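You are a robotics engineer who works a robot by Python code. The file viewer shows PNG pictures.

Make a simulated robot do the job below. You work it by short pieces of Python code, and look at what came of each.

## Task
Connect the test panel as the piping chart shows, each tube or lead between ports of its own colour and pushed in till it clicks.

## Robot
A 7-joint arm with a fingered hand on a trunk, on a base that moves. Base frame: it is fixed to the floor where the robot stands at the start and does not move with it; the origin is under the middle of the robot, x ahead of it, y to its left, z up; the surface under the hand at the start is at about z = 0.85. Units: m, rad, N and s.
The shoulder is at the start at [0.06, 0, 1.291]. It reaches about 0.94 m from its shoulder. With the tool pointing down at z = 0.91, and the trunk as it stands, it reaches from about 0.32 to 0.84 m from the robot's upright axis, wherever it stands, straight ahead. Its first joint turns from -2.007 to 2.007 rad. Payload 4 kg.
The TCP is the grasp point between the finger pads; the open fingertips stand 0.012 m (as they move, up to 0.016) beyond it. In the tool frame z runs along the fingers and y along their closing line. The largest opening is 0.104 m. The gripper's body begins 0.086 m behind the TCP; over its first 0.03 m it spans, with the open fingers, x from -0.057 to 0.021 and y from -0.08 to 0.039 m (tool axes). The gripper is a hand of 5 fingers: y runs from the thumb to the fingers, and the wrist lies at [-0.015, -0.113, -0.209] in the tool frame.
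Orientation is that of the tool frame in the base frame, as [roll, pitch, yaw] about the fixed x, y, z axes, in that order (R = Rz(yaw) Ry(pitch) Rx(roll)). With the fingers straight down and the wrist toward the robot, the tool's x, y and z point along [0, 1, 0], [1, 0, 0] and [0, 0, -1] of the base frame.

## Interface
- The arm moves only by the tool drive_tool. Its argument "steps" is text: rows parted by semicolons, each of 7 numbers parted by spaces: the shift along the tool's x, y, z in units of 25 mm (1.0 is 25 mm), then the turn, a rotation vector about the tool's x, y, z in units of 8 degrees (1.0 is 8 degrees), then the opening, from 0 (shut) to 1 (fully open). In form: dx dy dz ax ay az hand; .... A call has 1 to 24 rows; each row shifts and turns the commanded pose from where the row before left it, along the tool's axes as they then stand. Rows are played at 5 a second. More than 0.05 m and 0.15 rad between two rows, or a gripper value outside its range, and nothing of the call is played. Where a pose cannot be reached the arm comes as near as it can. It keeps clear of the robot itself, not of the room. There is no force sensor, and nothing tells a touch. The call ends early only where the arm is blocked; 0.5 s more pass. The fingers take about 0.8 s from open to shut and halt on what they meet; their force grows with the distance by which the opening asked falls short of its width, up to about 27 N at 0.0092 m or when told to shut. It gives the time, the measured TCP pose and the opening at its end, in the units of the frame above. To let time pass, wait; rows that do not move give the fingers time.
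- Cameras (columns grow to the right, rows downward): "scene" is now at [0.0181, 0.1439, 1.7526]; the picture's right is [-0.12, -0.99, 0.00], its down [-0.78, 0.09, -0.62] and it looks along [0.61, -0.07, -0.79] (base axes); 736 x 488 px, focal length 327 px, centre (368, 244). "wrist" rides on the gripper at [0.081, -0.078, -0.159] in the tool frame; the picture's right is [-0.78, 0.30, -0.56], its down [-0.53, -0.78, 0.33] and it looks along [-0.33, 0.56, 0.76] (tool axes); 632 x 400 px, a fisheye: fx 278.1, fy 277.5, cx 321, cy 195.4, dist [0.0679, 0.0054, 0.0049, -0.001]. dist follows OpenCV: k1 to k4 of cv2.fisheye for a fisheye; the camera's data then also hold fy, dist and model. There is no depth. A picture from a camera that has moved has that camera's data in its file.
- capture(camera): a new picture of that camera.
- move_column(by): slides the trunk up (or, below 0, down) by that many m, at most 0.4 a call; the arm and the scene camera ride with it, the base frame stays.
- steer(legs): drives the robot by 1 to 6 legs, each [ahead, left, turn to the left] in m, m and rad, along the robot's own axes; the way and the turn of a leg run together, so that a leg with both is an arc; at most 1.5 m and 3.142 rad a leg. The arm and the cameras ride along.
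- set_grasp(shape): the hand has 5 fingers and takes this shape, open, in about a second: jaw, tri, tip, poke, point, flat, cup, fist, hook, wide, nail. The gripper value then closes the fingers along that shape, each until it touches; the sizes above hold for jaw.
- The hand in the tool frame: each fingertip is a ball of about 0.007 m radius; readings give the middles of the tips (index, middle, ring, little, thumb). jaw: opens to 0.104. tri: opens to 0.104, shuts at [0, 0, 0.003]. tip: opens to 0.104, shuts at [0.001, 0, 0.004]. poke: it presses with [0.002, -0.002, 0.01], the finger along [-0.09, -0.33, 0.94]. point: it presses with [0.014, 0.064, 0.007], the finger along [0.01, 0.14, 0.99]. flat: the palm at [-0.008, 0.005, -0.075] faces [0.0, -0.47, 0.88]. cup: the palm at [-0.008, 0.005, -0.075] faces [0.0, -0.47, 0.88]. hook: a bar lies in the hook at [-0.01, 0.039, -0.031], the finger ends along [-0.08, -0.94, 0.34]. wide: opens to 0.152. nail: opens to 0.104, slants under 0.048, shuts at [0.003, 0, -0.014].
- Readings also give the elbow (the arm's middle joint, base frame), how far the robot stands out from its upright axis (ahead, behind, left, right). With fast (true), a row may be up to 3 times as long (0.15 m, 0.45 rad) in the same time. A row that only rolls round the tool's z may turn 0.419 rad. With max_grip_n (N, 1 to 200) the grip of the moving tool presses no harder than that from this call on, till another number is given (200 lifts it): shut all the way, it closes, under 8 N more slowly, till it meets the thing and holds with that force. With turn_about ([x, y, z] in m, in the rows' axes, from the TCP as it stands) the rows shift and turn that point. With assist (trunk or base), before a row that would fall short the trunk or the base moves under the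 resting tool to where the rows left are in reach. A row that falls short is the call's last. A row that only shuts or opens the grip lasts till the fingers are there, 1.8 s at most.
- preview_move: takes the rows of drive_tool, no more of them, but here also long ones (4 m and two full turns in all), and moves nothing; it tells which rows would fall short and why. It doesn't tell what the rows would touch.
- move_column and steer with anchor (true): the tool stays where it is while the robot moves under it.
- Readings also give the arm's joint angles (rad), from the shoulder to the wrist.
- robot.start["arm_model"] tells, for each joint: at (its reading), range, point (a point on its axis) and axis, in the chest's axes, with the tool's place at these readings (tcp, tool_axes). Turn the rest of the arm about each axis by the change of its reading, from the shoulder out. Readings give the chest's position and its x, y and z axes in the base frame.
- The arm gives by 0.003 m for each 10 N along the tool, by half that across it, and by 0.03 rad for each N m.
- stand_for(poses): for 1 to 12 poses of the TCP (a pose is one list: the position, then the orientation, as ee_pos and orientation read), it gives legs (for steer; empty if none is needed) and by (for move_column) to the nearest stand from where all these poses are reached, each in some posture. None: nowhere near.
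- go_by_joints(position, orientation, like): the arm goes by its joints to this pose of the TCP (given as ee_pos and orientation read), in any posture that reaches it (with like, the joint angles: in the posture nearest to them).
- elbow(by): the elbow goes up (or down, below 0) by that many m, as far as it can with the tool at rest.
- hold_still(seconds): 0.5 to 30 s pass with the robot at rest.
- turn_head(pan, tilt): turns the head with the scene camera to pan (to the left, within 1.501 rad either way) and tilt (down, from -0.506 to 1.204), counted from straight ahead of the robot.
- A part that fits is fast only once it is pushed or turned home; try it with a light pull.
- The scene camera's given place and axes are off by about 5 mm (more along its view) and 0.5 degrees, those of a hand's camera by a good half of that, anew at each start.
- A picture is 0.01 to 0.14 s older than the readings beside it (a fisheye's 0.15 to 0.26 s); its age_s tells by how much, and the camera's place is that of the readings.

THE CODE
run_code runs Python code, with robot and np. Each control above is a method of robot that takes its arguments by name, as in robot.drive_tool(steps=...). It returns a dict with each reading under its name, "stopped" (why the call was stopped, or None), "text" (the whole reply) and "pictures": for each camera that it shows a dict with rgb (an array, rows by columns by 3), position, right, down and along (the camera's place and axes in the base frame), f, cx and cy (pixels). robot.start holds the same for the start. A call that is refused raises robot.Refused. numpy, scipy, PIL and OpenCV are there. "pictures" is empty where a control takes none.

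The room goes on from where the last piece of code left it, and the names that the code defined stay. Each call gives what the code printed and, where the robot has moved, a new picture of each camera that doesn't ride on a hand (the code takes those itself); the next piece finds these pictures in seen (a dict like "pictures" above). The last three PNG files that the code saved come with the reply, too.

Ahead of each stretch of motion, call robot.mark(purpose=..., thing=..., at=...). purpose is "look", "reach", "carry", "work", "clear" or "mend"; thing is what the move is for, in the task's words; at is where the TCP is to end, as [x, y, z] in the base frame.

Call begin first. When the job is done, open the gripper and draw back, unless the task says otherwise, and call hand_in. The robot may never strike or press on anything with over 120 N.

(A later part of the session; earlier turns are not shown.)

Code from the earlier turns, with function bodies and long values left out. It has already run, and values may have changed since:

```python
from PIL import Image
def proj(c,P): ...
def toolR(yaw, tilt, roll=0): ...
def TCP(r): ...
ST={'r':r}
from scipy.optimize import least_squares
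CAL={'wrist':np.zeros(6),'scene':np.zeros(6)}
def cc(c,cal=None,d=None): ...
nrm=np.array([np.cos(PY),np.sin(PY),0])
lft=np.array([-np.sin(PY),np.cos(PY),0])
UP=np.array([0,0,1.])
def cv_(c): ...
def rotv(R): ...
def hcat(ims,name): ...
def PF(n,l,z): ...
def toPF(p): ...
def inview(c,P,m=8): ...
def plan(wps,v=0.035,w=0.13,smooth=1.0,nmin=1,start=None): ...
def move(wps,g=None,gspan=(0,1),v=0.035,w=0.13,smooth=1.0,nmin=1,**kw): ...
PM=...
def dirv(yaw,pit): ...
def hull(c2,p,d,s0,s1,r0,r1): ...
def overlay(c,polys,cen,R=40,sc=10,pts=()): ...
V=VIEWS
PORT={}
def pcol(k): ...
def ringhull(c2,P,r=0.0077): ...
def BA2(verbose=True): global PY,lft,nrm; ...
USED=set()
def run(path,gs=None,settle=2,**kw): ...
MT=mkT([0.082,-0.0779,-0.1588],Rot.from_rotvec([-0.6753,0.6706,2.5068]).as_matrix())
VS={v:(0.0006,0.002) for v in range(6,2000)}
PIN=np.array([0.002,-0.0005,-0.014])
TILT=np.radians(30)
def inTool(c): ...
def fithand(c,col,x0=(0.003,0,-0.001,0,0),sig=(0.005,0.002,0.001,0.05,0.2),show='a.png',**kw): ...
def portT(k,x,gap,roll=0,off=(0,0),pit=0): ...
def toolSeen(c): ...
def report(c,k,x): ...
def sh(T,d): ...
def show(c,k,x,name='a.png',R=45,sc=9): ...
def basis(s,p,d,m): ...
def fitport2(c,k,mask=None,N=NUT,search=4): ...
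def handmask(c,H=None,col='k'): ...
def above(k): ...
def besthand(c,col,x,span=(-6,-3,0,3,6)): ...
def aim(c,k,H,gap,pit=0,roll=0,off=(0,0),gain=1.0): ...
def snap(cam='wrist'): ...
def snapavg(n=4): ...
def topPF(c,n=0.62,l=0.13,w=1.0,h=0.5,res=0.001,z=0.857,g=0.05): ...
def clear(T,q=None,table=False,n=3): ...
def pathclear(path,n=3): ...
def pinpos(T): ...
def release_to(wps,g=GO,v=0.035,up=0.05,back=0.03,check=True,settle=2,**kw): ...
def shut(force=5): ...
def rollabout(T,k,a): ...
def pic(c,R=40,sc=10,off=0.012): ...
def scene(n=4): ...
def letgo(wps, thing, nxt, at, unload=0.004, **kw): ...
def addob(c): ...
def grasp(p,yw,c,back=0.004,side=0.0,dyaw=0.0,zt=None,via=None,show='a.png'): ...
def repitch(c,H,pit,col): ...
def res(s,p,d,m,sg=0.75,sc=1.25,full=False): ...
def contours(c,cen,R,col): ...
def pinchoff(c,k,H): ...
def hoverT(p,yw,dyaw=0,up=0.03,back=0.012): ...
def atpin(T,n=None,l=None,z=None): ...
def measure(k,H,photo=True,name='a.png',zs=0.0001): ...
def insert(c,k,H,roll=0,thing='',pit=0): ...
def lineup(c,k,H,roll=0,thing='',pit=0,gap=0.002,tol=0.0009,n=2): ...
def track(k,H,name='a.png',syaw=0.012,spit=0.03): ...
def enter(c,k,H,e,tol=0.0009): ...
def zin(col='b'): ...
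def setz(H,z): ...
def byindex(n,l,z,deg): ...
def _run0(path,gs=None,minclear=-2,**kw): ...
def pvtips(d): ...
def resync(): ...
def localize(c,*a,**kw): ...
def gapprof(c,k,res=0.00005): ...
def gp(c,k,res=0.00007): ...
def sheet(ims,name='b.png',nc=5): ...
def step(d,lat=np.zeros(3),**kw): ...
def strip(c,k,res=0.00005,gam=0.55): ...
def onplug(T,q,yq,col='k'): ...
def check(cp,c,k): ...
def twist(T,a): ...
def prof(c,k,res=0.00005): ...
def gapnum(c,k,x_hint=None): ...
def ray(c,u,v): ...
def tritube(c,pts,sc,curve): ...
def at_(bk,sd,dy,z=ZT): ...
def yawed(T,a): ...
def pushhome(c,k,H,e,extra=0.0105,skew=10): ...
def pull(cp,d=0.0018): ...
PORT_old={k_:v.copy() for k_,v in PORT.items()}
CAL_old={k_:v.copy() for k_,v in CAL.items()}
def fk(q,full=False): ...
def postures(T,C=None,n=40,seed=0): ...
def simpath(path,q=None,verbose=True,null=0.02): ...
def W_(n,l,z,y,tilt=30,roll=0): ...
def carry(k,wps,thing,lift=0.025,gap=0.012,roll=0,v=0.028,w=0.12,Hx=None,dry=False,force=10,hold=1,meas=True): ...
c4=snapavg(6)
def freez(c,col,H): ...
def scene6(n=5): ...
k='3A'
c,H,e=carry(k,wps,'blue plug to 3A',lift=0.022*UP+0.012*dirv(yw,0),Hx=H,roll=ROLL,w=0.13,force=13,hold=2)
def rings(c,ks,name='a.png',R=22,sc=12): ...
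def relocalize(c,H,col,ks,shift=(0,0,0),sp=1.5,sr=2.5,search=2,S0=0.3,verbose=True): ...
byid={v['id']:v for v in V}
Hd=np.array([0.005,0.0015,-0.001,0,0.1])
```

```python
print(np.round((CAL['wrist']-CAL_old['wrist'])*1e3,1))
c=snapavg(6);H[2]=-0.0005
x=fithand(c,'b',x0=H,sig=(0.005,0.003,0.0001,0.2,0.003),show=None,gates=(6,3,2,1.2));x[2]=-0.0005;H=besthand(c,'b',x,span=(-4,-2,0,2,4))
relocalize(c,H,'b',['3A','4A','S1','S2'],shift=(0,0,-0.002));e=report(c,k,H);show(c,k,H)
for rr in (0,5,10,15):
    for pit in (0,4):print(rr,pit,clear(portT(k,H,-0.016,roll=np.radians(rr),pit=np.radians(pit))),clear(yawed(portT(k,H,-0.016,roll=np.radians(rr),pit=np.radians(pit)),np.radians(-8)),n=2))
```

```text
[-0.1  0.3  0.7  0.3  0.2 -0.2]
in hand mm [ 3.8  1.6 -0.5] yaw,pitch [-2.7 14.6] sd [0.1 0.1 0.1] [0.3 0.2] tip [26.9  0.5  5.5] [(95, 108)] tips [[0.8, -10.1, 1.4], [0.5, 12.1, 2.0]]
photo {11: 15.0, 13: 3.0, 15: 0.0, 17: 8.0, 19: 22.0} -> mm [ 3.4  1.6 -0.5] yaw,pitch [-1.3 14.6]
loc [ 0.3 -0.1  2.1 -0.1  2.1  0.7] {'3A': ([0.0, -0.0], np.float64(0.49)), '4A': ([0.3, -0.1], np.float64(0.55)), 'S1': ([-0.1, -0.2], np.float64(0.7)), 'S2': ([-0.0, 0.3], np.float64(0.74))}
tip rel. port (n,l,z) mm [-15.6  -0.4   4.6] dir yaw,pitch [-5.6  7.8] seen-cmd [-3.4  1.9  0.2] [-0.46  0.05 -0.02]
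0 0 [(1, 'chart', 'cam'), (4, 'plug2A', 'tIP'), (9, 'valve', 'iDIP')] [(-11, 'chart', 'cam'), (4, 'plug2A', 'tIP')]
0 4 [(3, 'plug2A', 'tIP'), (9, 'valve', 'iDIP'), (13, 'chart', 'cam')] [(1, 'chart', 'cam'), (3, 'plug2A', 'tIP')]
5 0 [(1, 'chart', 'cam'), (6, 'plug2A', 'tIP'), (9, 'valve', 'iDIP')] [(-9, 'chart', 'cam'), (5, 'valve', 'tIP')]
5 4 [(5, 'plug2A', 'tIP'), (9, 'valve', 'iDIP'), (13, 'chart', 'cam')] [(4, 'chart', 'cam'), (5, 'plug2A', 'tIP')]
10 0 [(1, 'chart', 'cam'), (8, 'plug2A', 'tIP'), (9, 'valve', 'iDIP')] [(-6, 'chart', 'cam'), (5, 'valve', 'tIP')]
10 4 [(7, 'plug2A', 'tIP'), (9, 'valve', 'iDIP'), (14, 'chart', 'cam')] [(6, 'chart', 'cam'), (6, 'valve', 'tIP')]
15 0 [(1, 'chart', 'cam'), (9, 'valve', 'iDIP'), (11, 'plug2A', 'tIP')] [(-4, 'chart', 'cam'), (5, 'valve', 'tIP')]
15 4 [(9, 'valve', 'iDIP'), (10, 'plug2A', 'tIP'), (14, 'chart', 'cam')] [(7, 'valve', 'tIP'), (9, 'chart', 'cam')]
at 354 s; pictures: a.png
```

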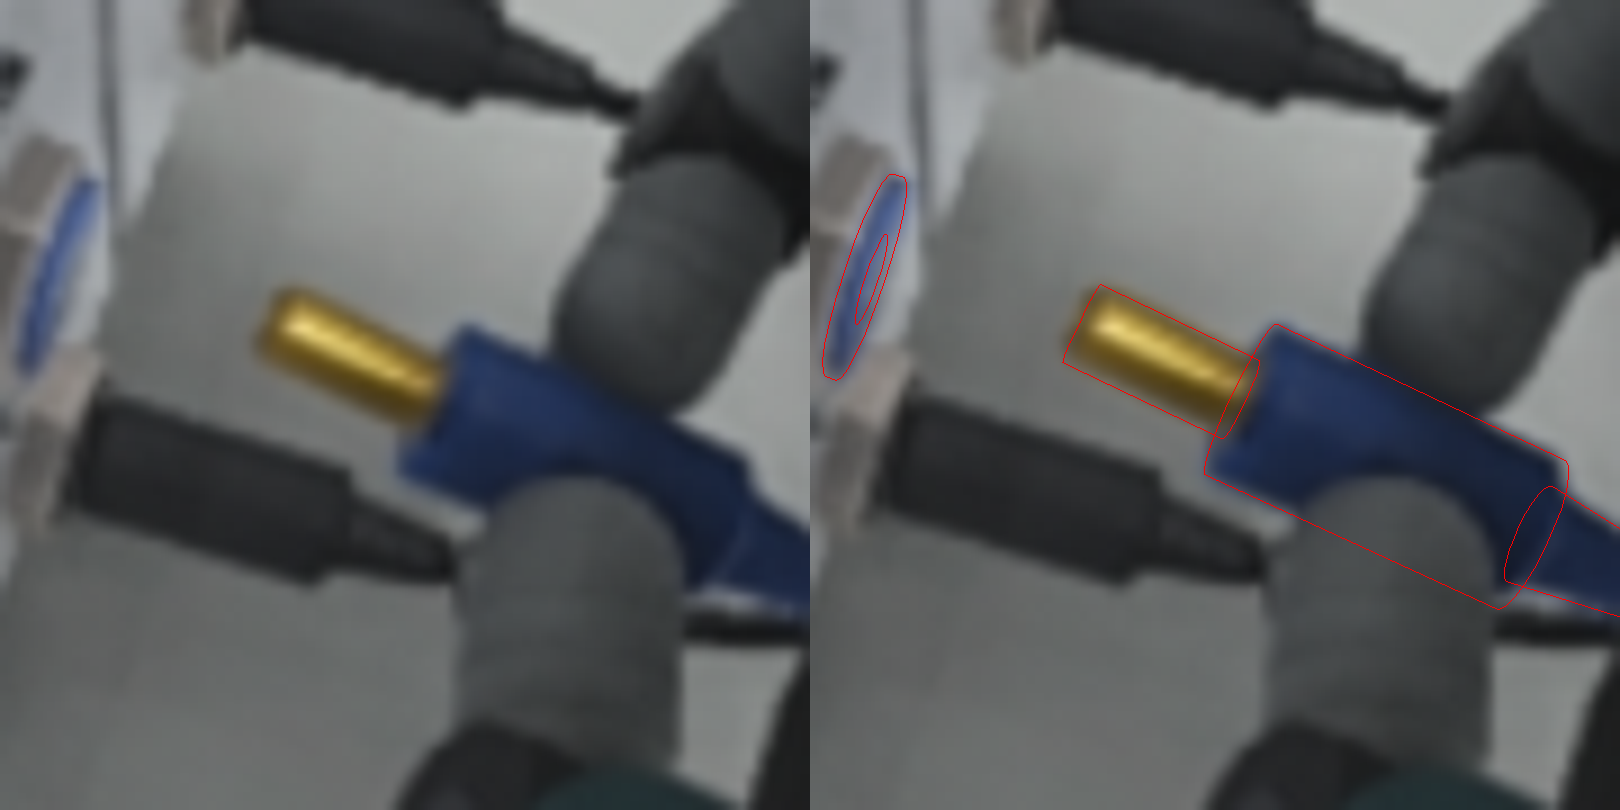

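```python
def nbrs(k,c):
    o=[k]
    for j in PORT:
        v=cv_(c)['position']-PORT[j]
        if j!=k and j not in USED and np.linalg.norm(PORT[j]-PORT[k])<0.115 and inview(c,PORT[j],8) and v@nrm<-0.02*np.linalg.norm(v):o.append(j)
    return o
def loc3(c,H,k,off=None,ks=None,search=2,verbose=True):
    col=pcol(k);c.pop('d',None);cv_(c);mk=handmask(c,H,col);off=ST.get('seenoff',np.array([-0.0026,0.0019,0.0003])) if off is None else np.array(off)
    Tr=TCP(c['r'])@MT;Tc=sh(c['cmd'],PF(*off))@MT
    dr=np.r_[c['R0'].T@(Tr[:3,3]-c['position']),rotv(c['R0'].T@Tr[:3,:3])]/2;dc=np.r_[c['R0'].T@(Tc[:3,3]-c['position']),rotv(c['R0'].T@Tc[:3,:3])]
    d0=np.r_[0.5*dr[:3]+0.5*dc[:3],0.6*dr[3:]+0.4*dc[3:]];c['d']=d0.copy();ks=nbrs(k,c) if ks is None else ks
    for it in range(2):
        ob=[]
        for j in ks:
            r=fitport2(c,j,mk,search=search+1-it)
            if r and r[2][0]<0.8:ob.append((j,r[0],r[3],r[2][0]))
        if not ob:break
        P=np.array([PORT[o[0]] for o in ob]);U=np.array([o[1] for o in ob]);S=np.array([0.25 if o[0]==k else 0.45 for o in ob])[:,None]
        def f(d):
            r=((proj(cc(c,d=d*1e-3),P).reshape(-1,2)-U)/S).ravel();return np.r_[np.sign(r)*np.sqrt(4*np.log1p(r**2/4)),(d[:3]-d0[:3]*1e3)/0.8,(d[3:]-d0[3:]*1e3)/2.5]
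        c['d']=least_squares(f,c['d']*1e3).x*1e-3
    c['ob']=ob;ST['seenoff']=toPF(toolSeen(c)[:3,3]-c['cmd'][:3,3])
    if verbose:print('loc',np.round((c['d']-d0)*1000,1),{o[0]:(np.round(proj(cv_(c),PORT[o[0]])-o[1],1).tolist(),round(float(o[3]),2)) for o in ob})
def measure(k,H,photo=True,name='a.png',zs=0.0001):
    c=snapavg();col=pcol(k)
    x=fithand(c,col,x0=H,sig=(0.005,0.003,zs,0.2,0.15 if photo else 0.005),show=None,gates=(6,3,2,1.2));x[2]=H[2]
    if photo:x=besthand(c,col,x)
    loc3(c,x,k);e=report(c,k,x);show(c,k,x,name);return c,x,e
def track(k,H,name='a.png'):
    c=snapavg(3);col=pcol(k)
    x=fithand(c,col,x0=H,sig=(0.005,0.003,0.0001,0.2,0.003),show=None,gates=(6,3,2,1.2));x[2]=H[2]
    loc3(c,x,k);e=report(c,k,x);show(c,k,x,name);return c,x,e
loc3(c,H,k);e=report(c,k,H)
ROLL=np.radians(11);PIT=np.radians(5.5)
c,H,e=lineup(c,k,H,ROLL,'blue plug into 3A',pit=PIT,gap=0.0005)
```

```text
loc [0.4 0.6 0.6 1.3 1.8 0.1] {'3A': ([0.0, -0.1], 0.5), '4A': ([0.3, -0.2], 0.55), 'S1': ([-0.0, -0.0], 0.7), 'S2': ([-0.1, 0.6], 0.73)}
tip rel. port (n,l,z) mm [-15.6  -0.3   4.7] dir yaw,pitch [-5.6  7.8] seen-cmd [-3.4  2.   0.4] [-0.36  0.07 -0.01]
clear [(7, 'plug2A', 'tIP'), (9, 'valve', 'iDIP'), (17, 'vbase', 'iDIP')]
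t 355.2 tcp [0.7913 0.0549 0.9558] err mm [-0.8  0.5  1.2] deg [-0.09  0.01  0.05] open 0.0068 q [ 0.74  1.23  1.06  1.43  1.41 -1.2  -0.62] stopped None
in hand mm [ 3.   1.9 -0.5] yaw,pitch [-7.1  7.2] sd [0.1 0.1 0.1] [1. 2.] tip [26.5 -1.   2.5] [(92, 117)] tips [[0.8, -10.1, 1.4], [0.5, 12.1, 2.0]]
photo {13: 22.0, 16: 3.0, 19: 0.0, 22: 17.0, 25: 52.0} -> mm [ 3.6  1.5 -0.5] yaw,pitch [-0.7 17.9]
loc [ 0.5 -0.4  0.4  1.9 -0.5  1.5] {'3A': ([-0.2, -0.2], 0.53), '4A': ([0.3, 0.0], 0.46), 'S2': ([0.3, 0.3], 0.75)}
tip rel. port (n,l,z) mm [-2.5 -1.3  1.4] dir yaw,pitch [-0.1  8.9] seen-cmd [-2.   0.8  0.5] [-0.15 -0.13 -0.01]
at 355 s; pictures: scene, a.png
```

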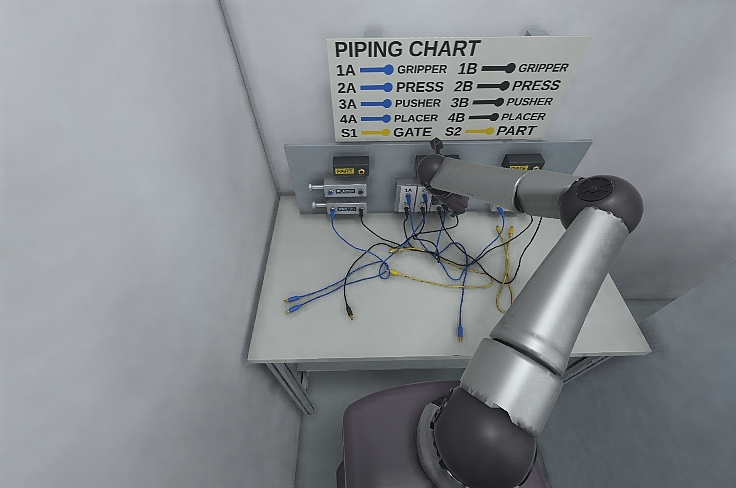

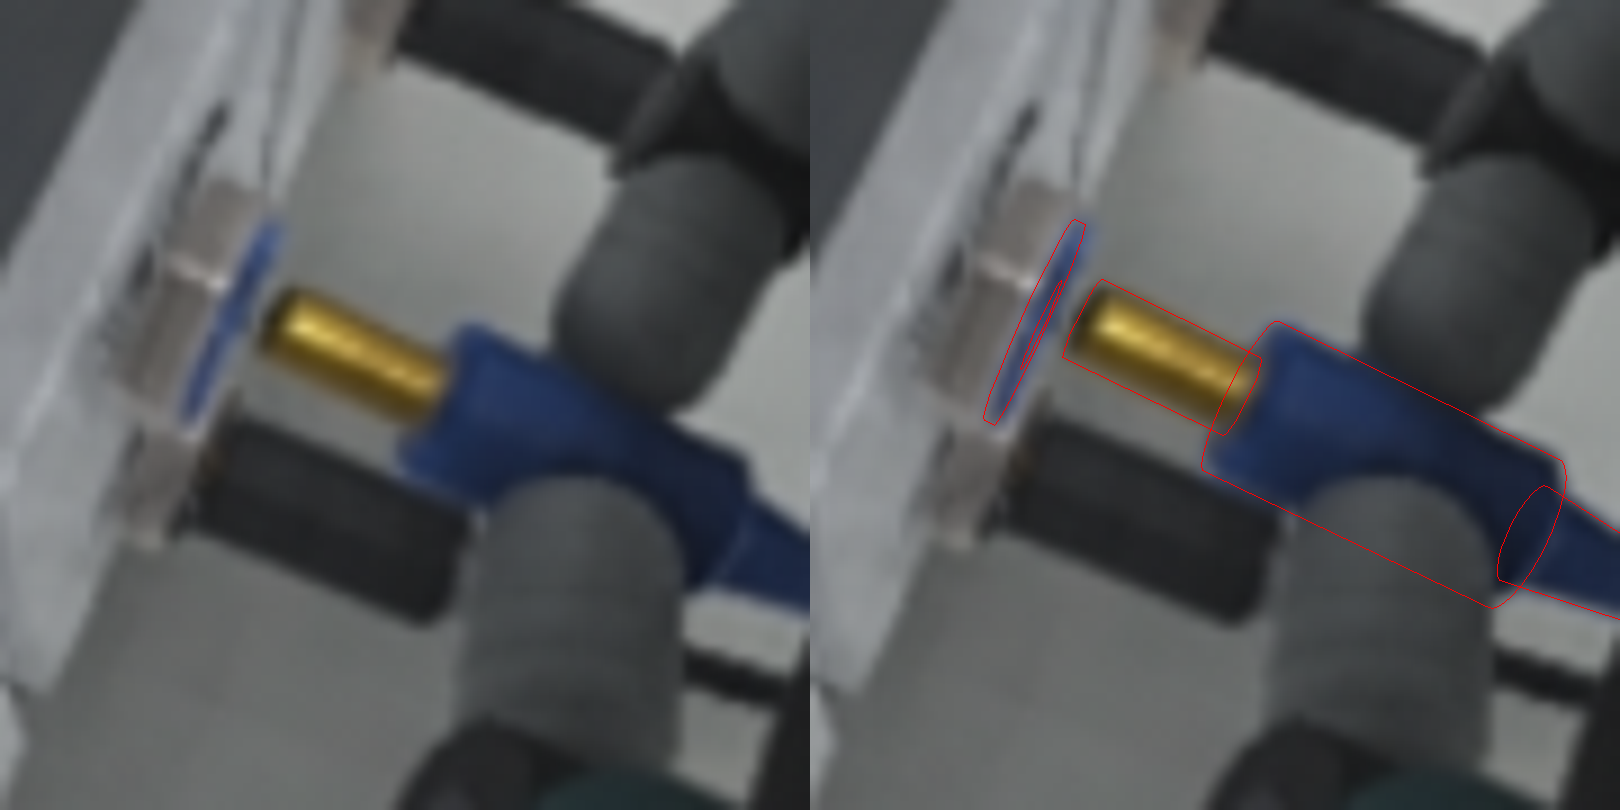

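```python
def goldc(c,H):
    ci=cv_(inTool(c));u=proj(ci,H[:3]+dirv(H[3],H[4])*0.0185);x0,y0=int(u[0])-16,int(u[1])-16;a=c['rgb'][y0:y0+32,x0:x0+32].astype(float)
    w=np.clip(((a[...,0]+a[...,1])/2-a[...,2])/((a[...,0]+a[...,1])/2+a[...,2]+10)-0.1,0,0.2);Y,X=np.mgrid[:32,:32]
    return np.round([(w*X).sum()/w.sum()+x0,(w*Y).sum()/w.sum()+y0,w.sum()],2)
ws=[v for v in V if v['cam']=='wrist'][-4:]
for v in ws:print(v['id'],goldc(v,H))
hcat([Image.fromarray(v['rgb']).crop((270,210,360,270)).resize((810,540),Image.BICUBIC) for v in ws[-2:]],'a.png')
```

```text
198 [293.6  231.36  29.2 ]
199 [294.47 228.14  30.99]
200 [294.48 228.14  30.97]
201 [294.72 228.06  30.42]
at 355 s; pictures: a.png
```

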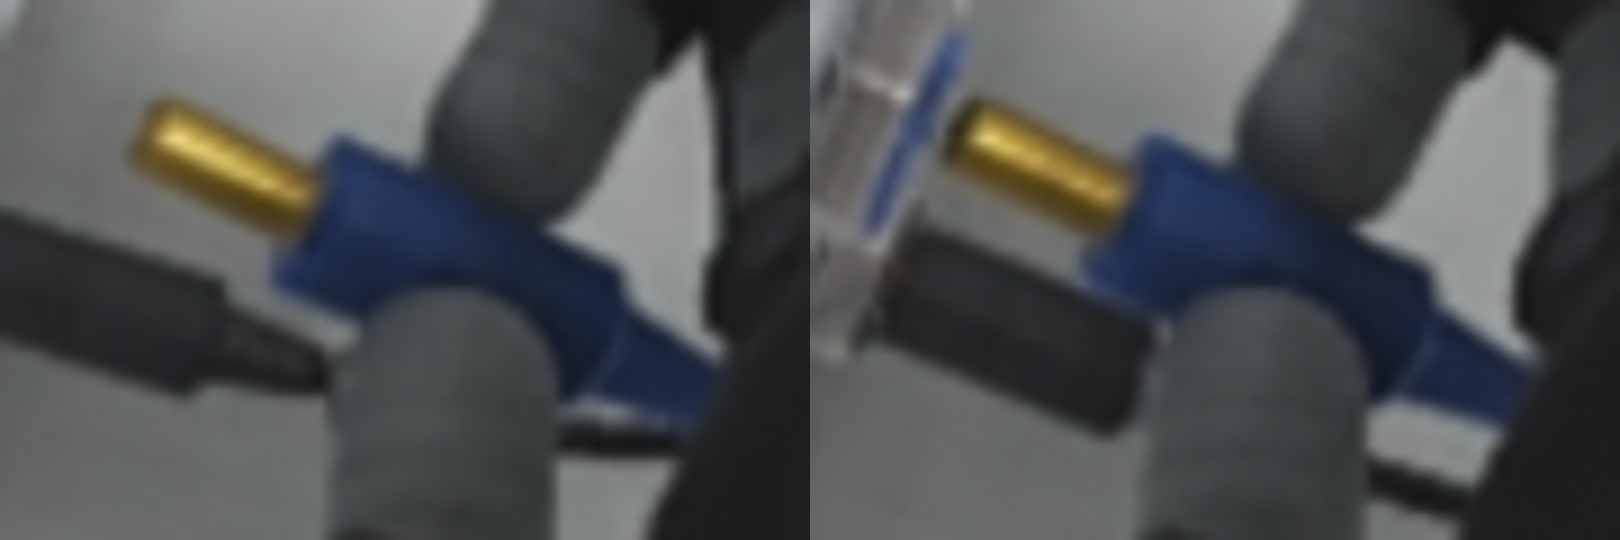

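```python
H[3]-=np.radians(1.6*0.47);H[4]=np.radians(16.3);e=report(c,k,H)
c,H2,e,ok=enter(c,k,H,e,tol=0.0008);print(ok)
```

```text
tip rel. port (n,l,z) mm [-2.4 -1.5  0.7] dir yaw,pitch [-0.5  7.3] seen-cmd [-2.   0.8  0.5] [-0.15 -0.13 -0.01]
t 355.9 tcp [0.7916 0.0563 0.9544] err mm [-1.9  0.5  0.6] deg [ 0.05 -0.18  0.11] open 0.0068 q [ 0.73  1.23  1.06  1.43  1.41 -1.2  -0.62] stopped None
in hand mm [ 3.   1.9 -0.5] yaw,pitch [-2.7 16.3] sd [0.1 0.1 0.1] [0.3 0.2] tip [25.9  0.8  6.2] [(88, 111)] tips [[2.3, -10.1, 0.8], [0.5, 12.1, 2.0]]
loc [ 0.5  0.1  0.1  1.  -0.1  0.4] {'3A': ([-0.1, -0.0], 0.51), '4A': ([0.0, -0.2], 0.51), 'S2': ([0.2, 0.2], 0.75)}
tip rel. port (n,l,z) mm [-1.9 -0.8 -0. ] dir yaw,pitch [-1.6  7. ] seen-cmd [-2.1  0.1  0.4] [-0.07 -0.12  0.03]
t 356.6 tcp [0.7929 0.0572 0.9539] err mm [-1.3  0.7  0.1] deg [ 0.05 -0.18  0.11] open 0.0067 q [ 0.73  1.23  1.06  1.42  1.41 -1.2  -0.62] stopped None
in hand mm [ 2.6  2.3 -0.5] yaw,pitch [-3.3 16.3] sd [0.1 0.1 0.1] [0.3 0.2] tip [25.5  1.   6.2] [(76, 114)] tips [[2.3, -10.1, 0.8], [0.5, 12.1, 2.0]]
loc [ 0.4 -0.1  0.3  0.9 -0.1  0.3] {'3A': ([-0.0, -0.1], 0.45), '4A': ([-0.1, -0.0], 0.35), 'S2': ([0.1, 0.1], 0.71)}
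tip rel. port (n,l,z) mm [-1.4  0.1  0.1] dir yaw,pitch [-2.1  6.9] seen-cmd [-1.9  0.1  0.3] [-0.07 -0.12  0.05]
t 358.2 tcp [0.7958 0.0568 0.9539] err mm [-3.3  0.7  0.1] deg [-0.15 -0.04  0.15] open 0.0063 q [ 0.72  1.24  1.06  1.4   1.41 -1.2  -0.63] stopped None
in hand mm [ 2.4  2.2 -0.5] yaw,pitch [-3.6 16.3] sd [0.2 0.1 0.1] [0.4 0.2] tip [25.3  0.7  6.2] [(56, 98)] tips [[2.3, -10.1, 0.8], [-1.5, 11.2, 0.8]]
loc [ 0.3  0.1 -0.2 -0.4 -0.8  0.4] {'3A': ([-0.1, 0.0], 0.44), 'S2': ([0.2, -0.0], 0.75)}
tip rel. port (n,l,z) mm [2.6 0.  0.2] dir yaw,pitch [-2.5  6.8] seen-cmd [-2.6  0.3  0.6] [-0.06 -0.07  0.05]
True
at 358 s; pictures: scene, a.png, b.png
```

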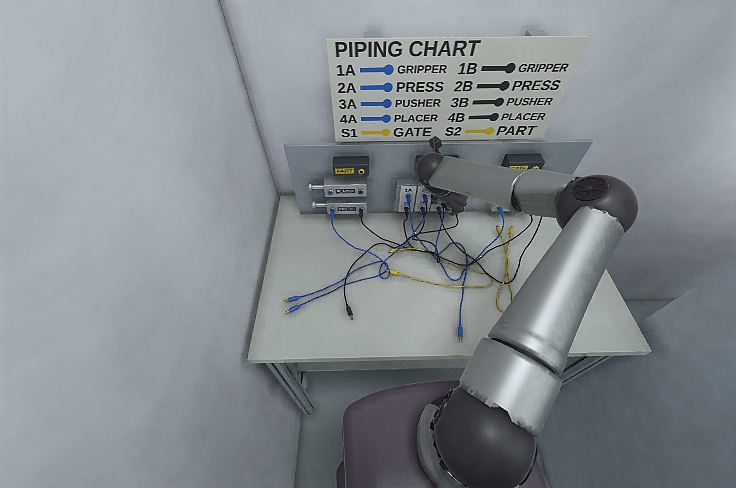

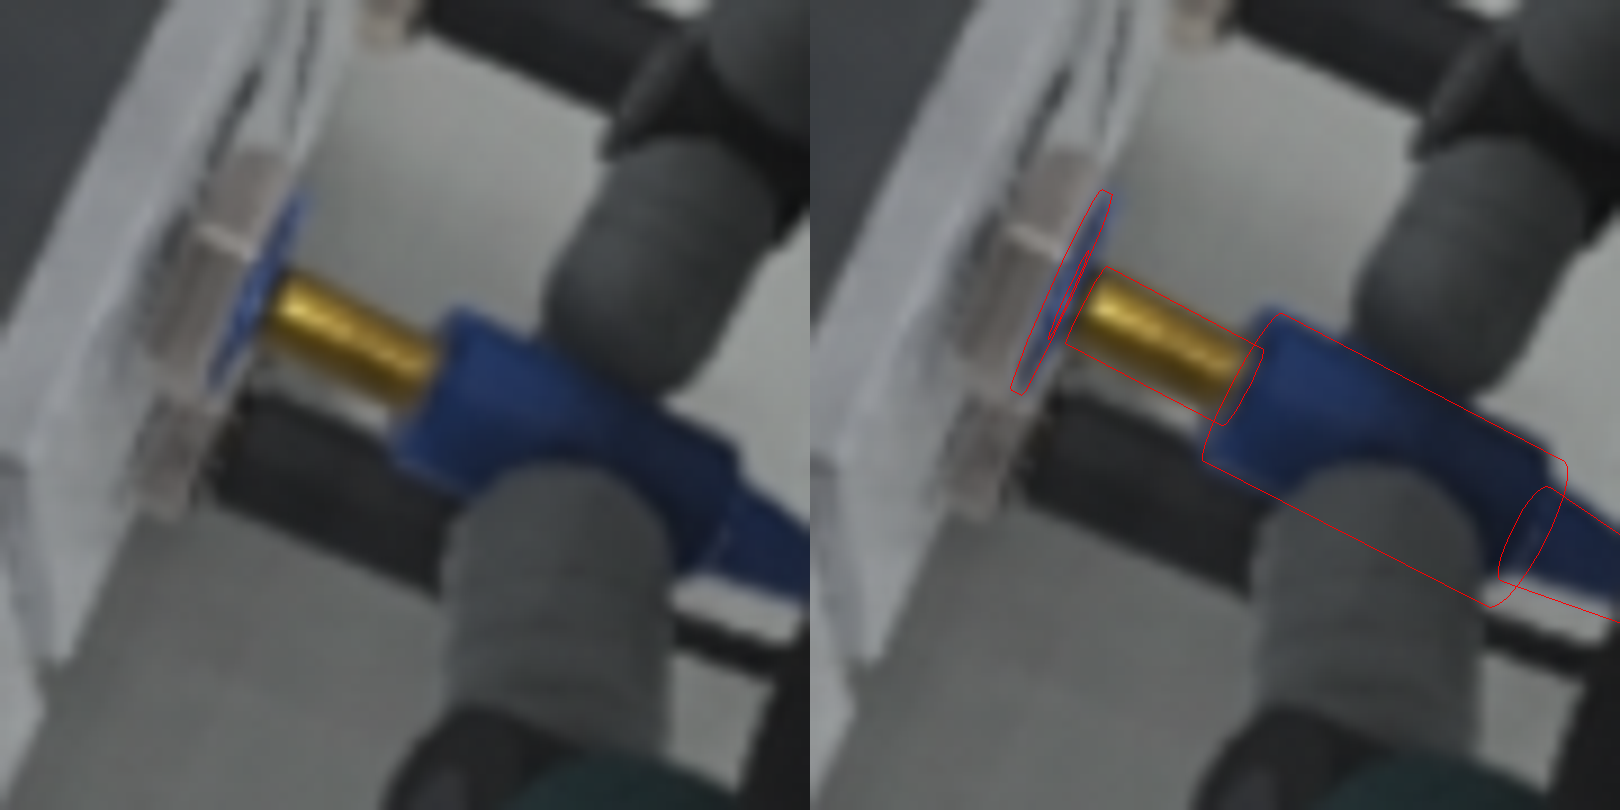

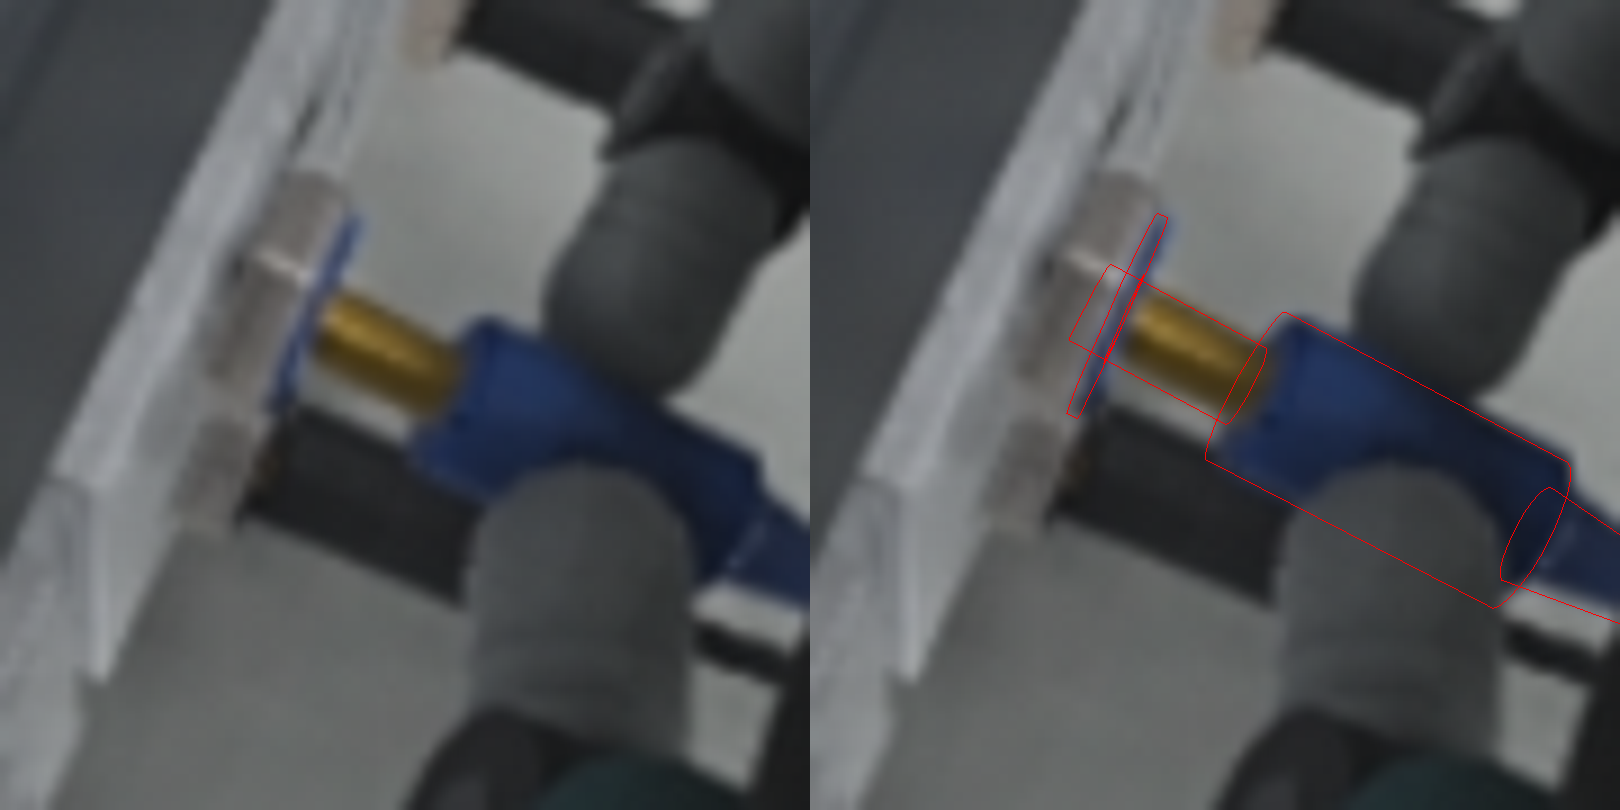

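```python
o=pinchoff(c,k,H2);print(np.round(o*1000,1))
T1=sh(ST['cmd'],-o[2]*UP*0.95-o[1]*lft*0.8+0.001*nrm);T2=sh(T1,0.002*nrm)
run(plan([T1,T2],v=0.0018,smooth=0.3))
H2[4]-=np.radians(6.5);H2[0]-=0.001;H2[2]-=0.0002
c,H2,e=track(k,H2,'b.png');print(np.round(pinchoff(c,k,H2)*1000,1));x=besthand(c,'b',H2)
```

```text
[-24.    1.2  -2.9]
t 359.5 tcp [0.7985 0.0564 0.957 ] err mm [-3.5  1.5  0.5] deg [-0.04 -0.05  0.13] open 0.0064 q [ 0.72  1.24  1.06  1.4   1.42 -1.21 -0.64] stopped None
in hand mm [ 0.8  2.1 -0.7] yaw,pitch [-4.3  9.8] sd [0.1 0.1 0.1] [0.4 0.2] tip [24.3  0.3  3.3] [(55, 117)] tips [[2.3, -10.1, 0.8], [-1.5, 11.2, 0.8]]
loc [ 0.5  0.4  0.1 -0.1 -0.2  0.4] {'3A': ([-0.1, -0.0], 0.45), 'S2': ([0.2, 0.1], 0.76)}
tip rel. port (n,l,z) mm [ 2.9 -0.3 -0.1] dir yaw,pitch [-2.   0.2] seen-cmd [-3.9  0.9  0.2] [-0.02 -0.04  0.05]
[-22.3   0.6  -0.2]
photo {16: 13.0, 19: 0.0, 22: 1.0, 25: 13.0, 28: 32.0} -> mm [ 0.7  1.8 -0.7] yaw,pitch [ 1.7 20.7]
at 360 s; pictures: scene, b.png
```

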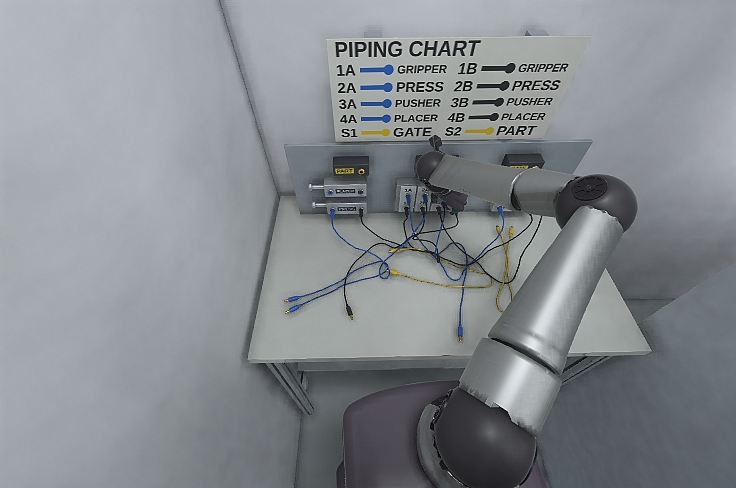

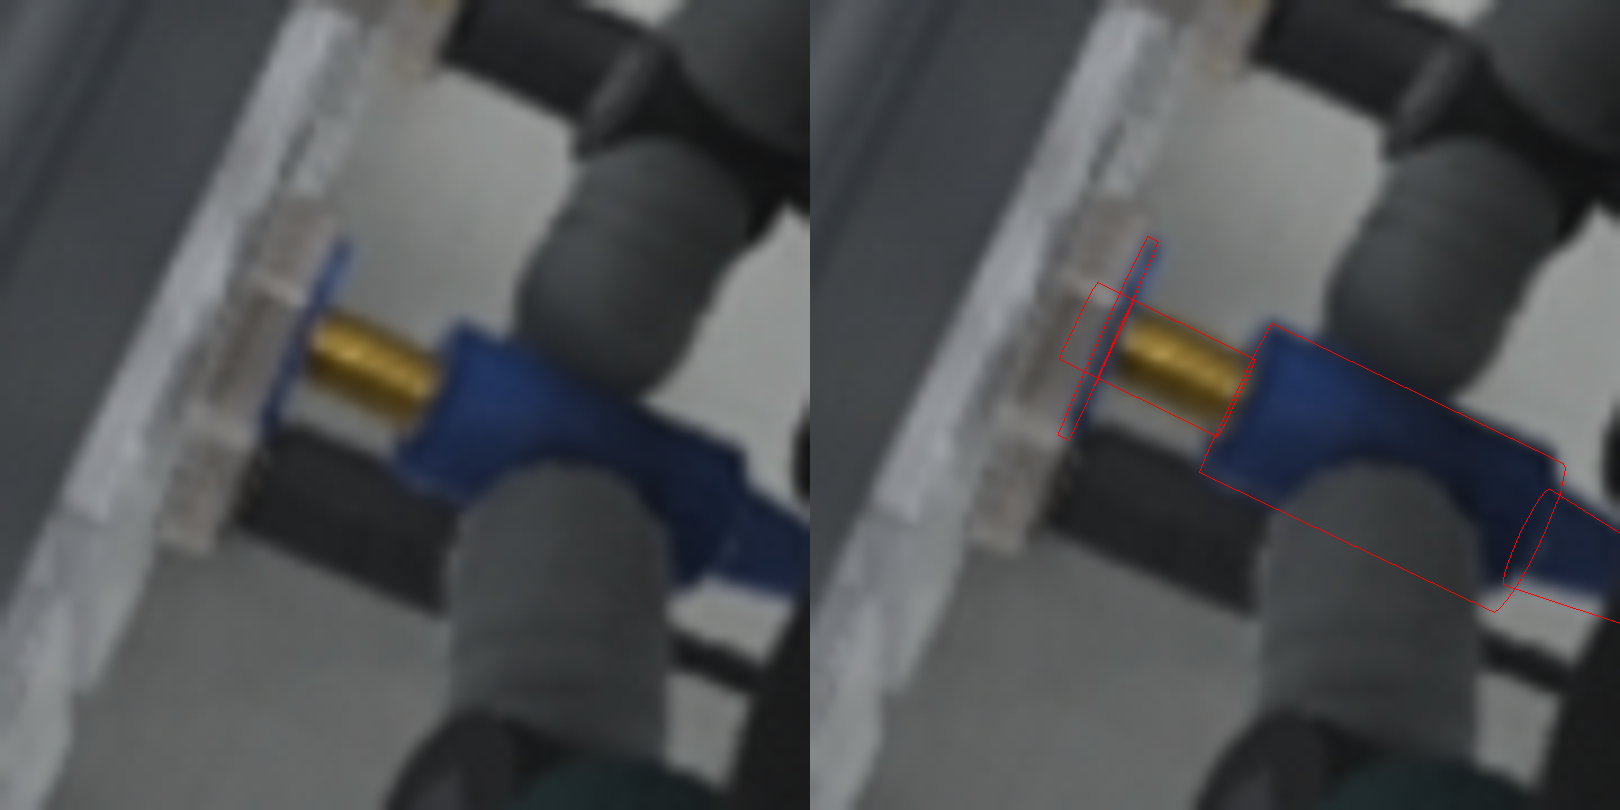

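```python
print(clear(yawed(sh(ST['cmd'],0.011*nrm),np.radians(-8))))
cp=pushhome(c,k,H2,e,extra=0.0095)
Image.fromarray(cp['rgb']).crop((220,150,420,320)).resize((1200,1020),Image.LANCZOS).save('a.png')
```

```text
[(2, 'valve', 'tIP'), (7, 'chart', 'cam'), (8, 'plug2A', 'tIP')]
pinch off [-2.   0.7 -0.1] push 0.018981901923273117 turn -8.0 off -0.0028032289776695313
Traceback (most recent call last):
  File "code220", line 3, in <module>
    cp=pushhome(c,k,H2,e,extra=0.0095)
  File "code169", line 9, in pushhome
    run(path,max_grip_n=200,minclear=-4)
    ~~~^^^^^^^^^^^^^^^^^^^^^^^^^^^^^^^^^
  File "code23", line 21, in run
    return _run0(list(path)+[path[-1]]*settle,list(gs)+[gs[-1]]*settle,**kw)
  File "code90", line 6, in _run0
    pc=pathclear(path,1);assert pc[0][0]>=minclear,('clearance',pc)
                                ^^^^^^^^^^^^^^^^^^
AssertionError: ('clearance', [(-6, 'valve', 'tIP', 7)])
at 360 s; pictures: none, as the robot has not moved
```

```python
def pushhome(c,k,H,e,extra=0.0105,skew=10,amax=8):
    ST['off']=np.mean([(TCP(v['r'])[:3,3]-v['cmd'][:3,3])@nrm for v in V[-5:-1] if 'cmd' in v and v['cam']=='wrist'])
    o=pinchoff(c,k,H);o[1:]-=0.5*e[1:];o=np.clip(o,-0.002,0.002);L=PM['y' if pcol(k)=='y' else 't']['lt']-e[0]+extra
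    a=-np.clip(np.radians(skew)-H[3],0,np.radians(amax));print('pinch off',np.round(o*1000,1),'push',L,'turn',np.degrees(a),'off',ST['off'])
    lat=-(o[1]*lft+o[2]*UP)*0.85;Ts=ST['cmd'];Te=yawed(sh(Ts,L*nrm+lat+0.0005*lft),a)
    real=clear(sh(Te,-0.009*nrm));print('real clear',real);assert real[0][0]>=1
    path=[sh(Ts,lat*0.5)]+plan([yawed(sh(Ts,0.005*nrm+lat),a*0.4),Te],v=0.0035,smooth=0.3,start=sh(Ts,lat*0.5))+[sh(Te,0.0016*lft),sh(Te,0.0016*lft),sh(Te,-0.0006*lft),Te]
    run(path,max_grip_n=200,minclear=-9)
    c=snapavg();localize(c,H,pcol(k),only=[k],verbose=False);strip(c,k).save('b.png');print('push lag %.1f'%((ST['cmd'][:3,3]-TCP(ST['r'])[:3,3])@nrm*1e3));return c
def pull(cp,d=0.0018):
    lag=(ST['cmd'][:3,3]-TCP(ST['r'])[:3,3])@nrm+ST['off']
    move([sh(ST['cmd'],-(1.2*lag+d)*nrm-0.0005*lft)],v=0.005,minclear=-9)
    c=snapavg();localize(c,H2,pcol(k),only=[k],verbose=False);sheet([strip(cp,k),strip(c,k)],'b.png',2)
    print('pull lag %.1f'%(((TCP(ST['r'])[:3,3]-ST['cmd'][:3,3])@nrm-ST['off'])*1e3));return c
cp=pushhome(c,k,H2,e,extra=0.0095,amax=5.5)
Image.fromarray(cp['rgb']).crop((220,150,420,320)).resize((1200,1020),Image.LANCZOS).save('a.png')
```

```text
pinch off [-2.   0.7 -0.1] push 0.018981901923273117 turn -5.5 off -0.0018897341625390307
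real clear [(5, 'valve', 'tIP'), (9, 'plug2A', 'tIP'), (10, 'chart', 'cam')]
t 362.4 tcp [0.8089 0.0565 0.957 ] err mm [-12.2   3.7   0.4] deg [ 0.05  0.4  -0.16] open 0.0055 q [ 0.65  1.26  1.04  1.29  1.46 -1.27 -0.61] stopped None
push lag 12.5
at 362 s; pictures: scene, b.png, a.png
```

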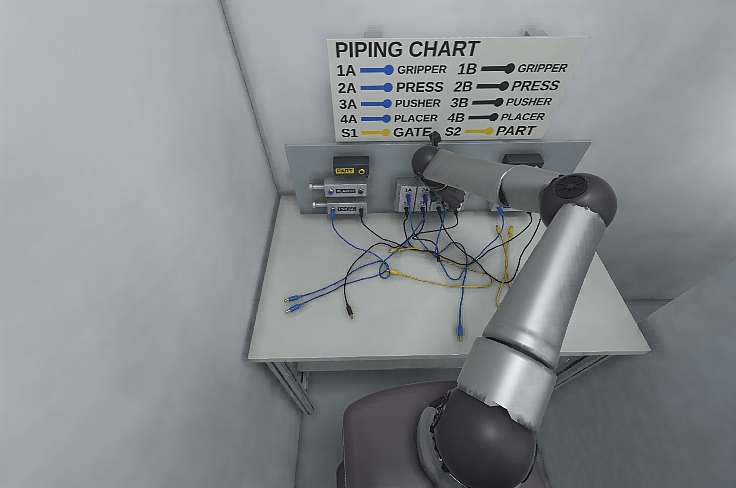

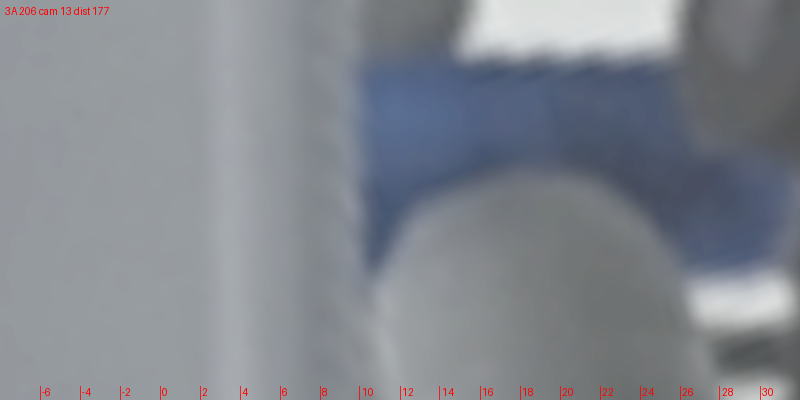

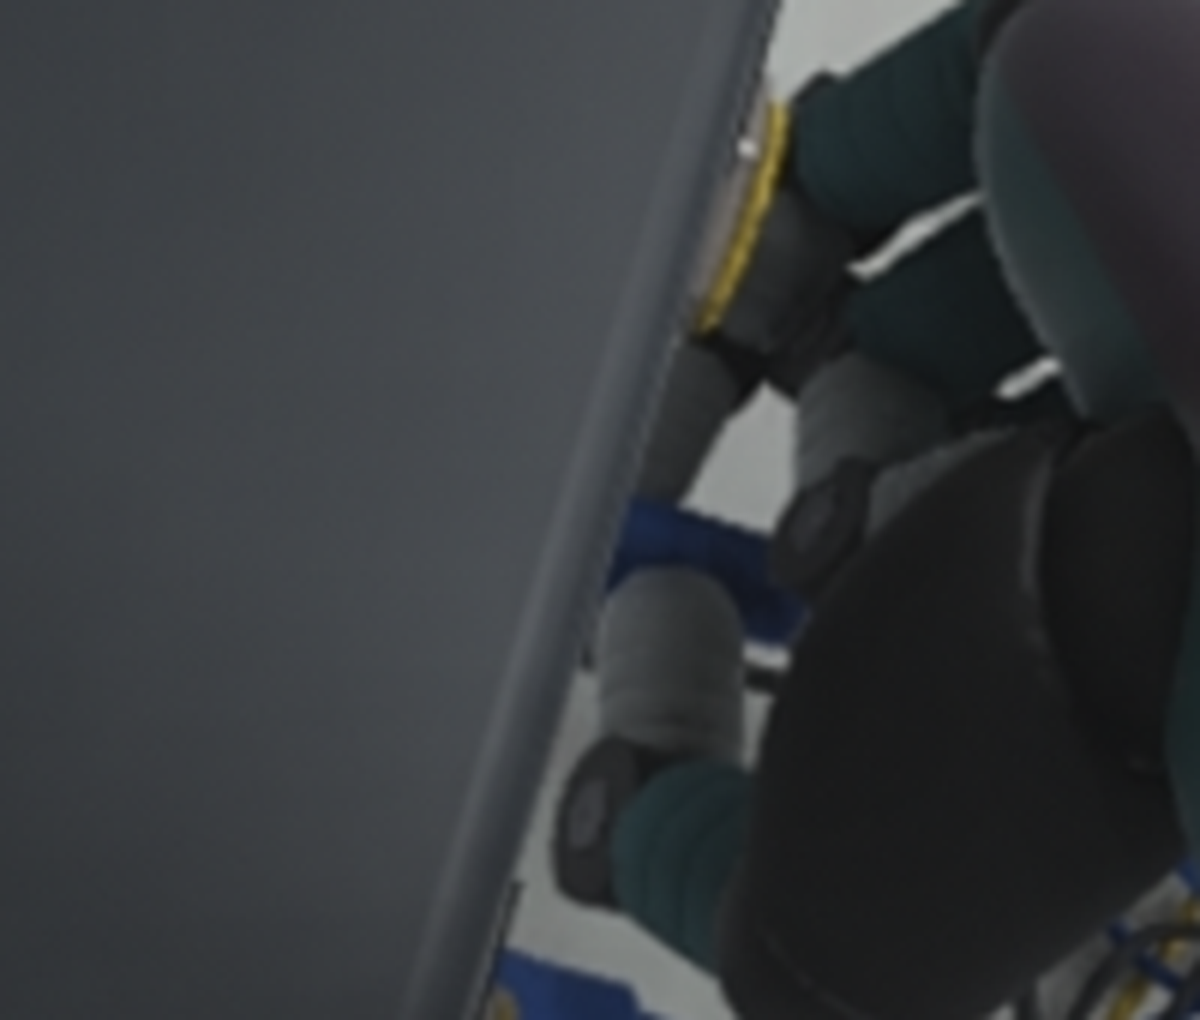

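```python
print(np.round((np.array(ST['r']['fingertips'])[[0,4]]-PIN)@toolR(0,TILT).T*1000,1),np.round((toPF(pinpos(TCP(ST['r'])))-toPF(PORT[k]))*1000,1),np.round((toPF(pinpos(ST['cmd']))-toPF(PORT[k]))*1000,1))
sc_=scene6(8);u=proj(cv_(sc_),PORT[k]-0.02*nrm)
a=overlay(sc_,[ringhull(cv_(sc_),PORT[k]),hull(cv_(sc_),PORT[k],nrm,-0.032,-0.009,0.006,0.006)],u,30,13)
def gam(im,g=0.55):return Image.fromarray((255*np.clip(np.array(im)/190.,0,1)**g).astype(np.uint8))
hcat([a,gam(overlay(sc_,[],u,30,13))],'a.png')
ws=[v for v in V if v['cam']=='wrist'][-4:]
sheet([gam(Image.fromarray(v['rgb']).crop((270,205,370,275)).resize((800,560),Image.BICUBIC)) for v in ws],'b.png',2)
```

```text
[[  2.3 -10.1   0.8]
 [ -7.8   9.1  -1.1]] [-11.6  -0.1   0.5] [ 0.8 -2.7  0.1]
at 363 s; pictures: a.png, b.png
```

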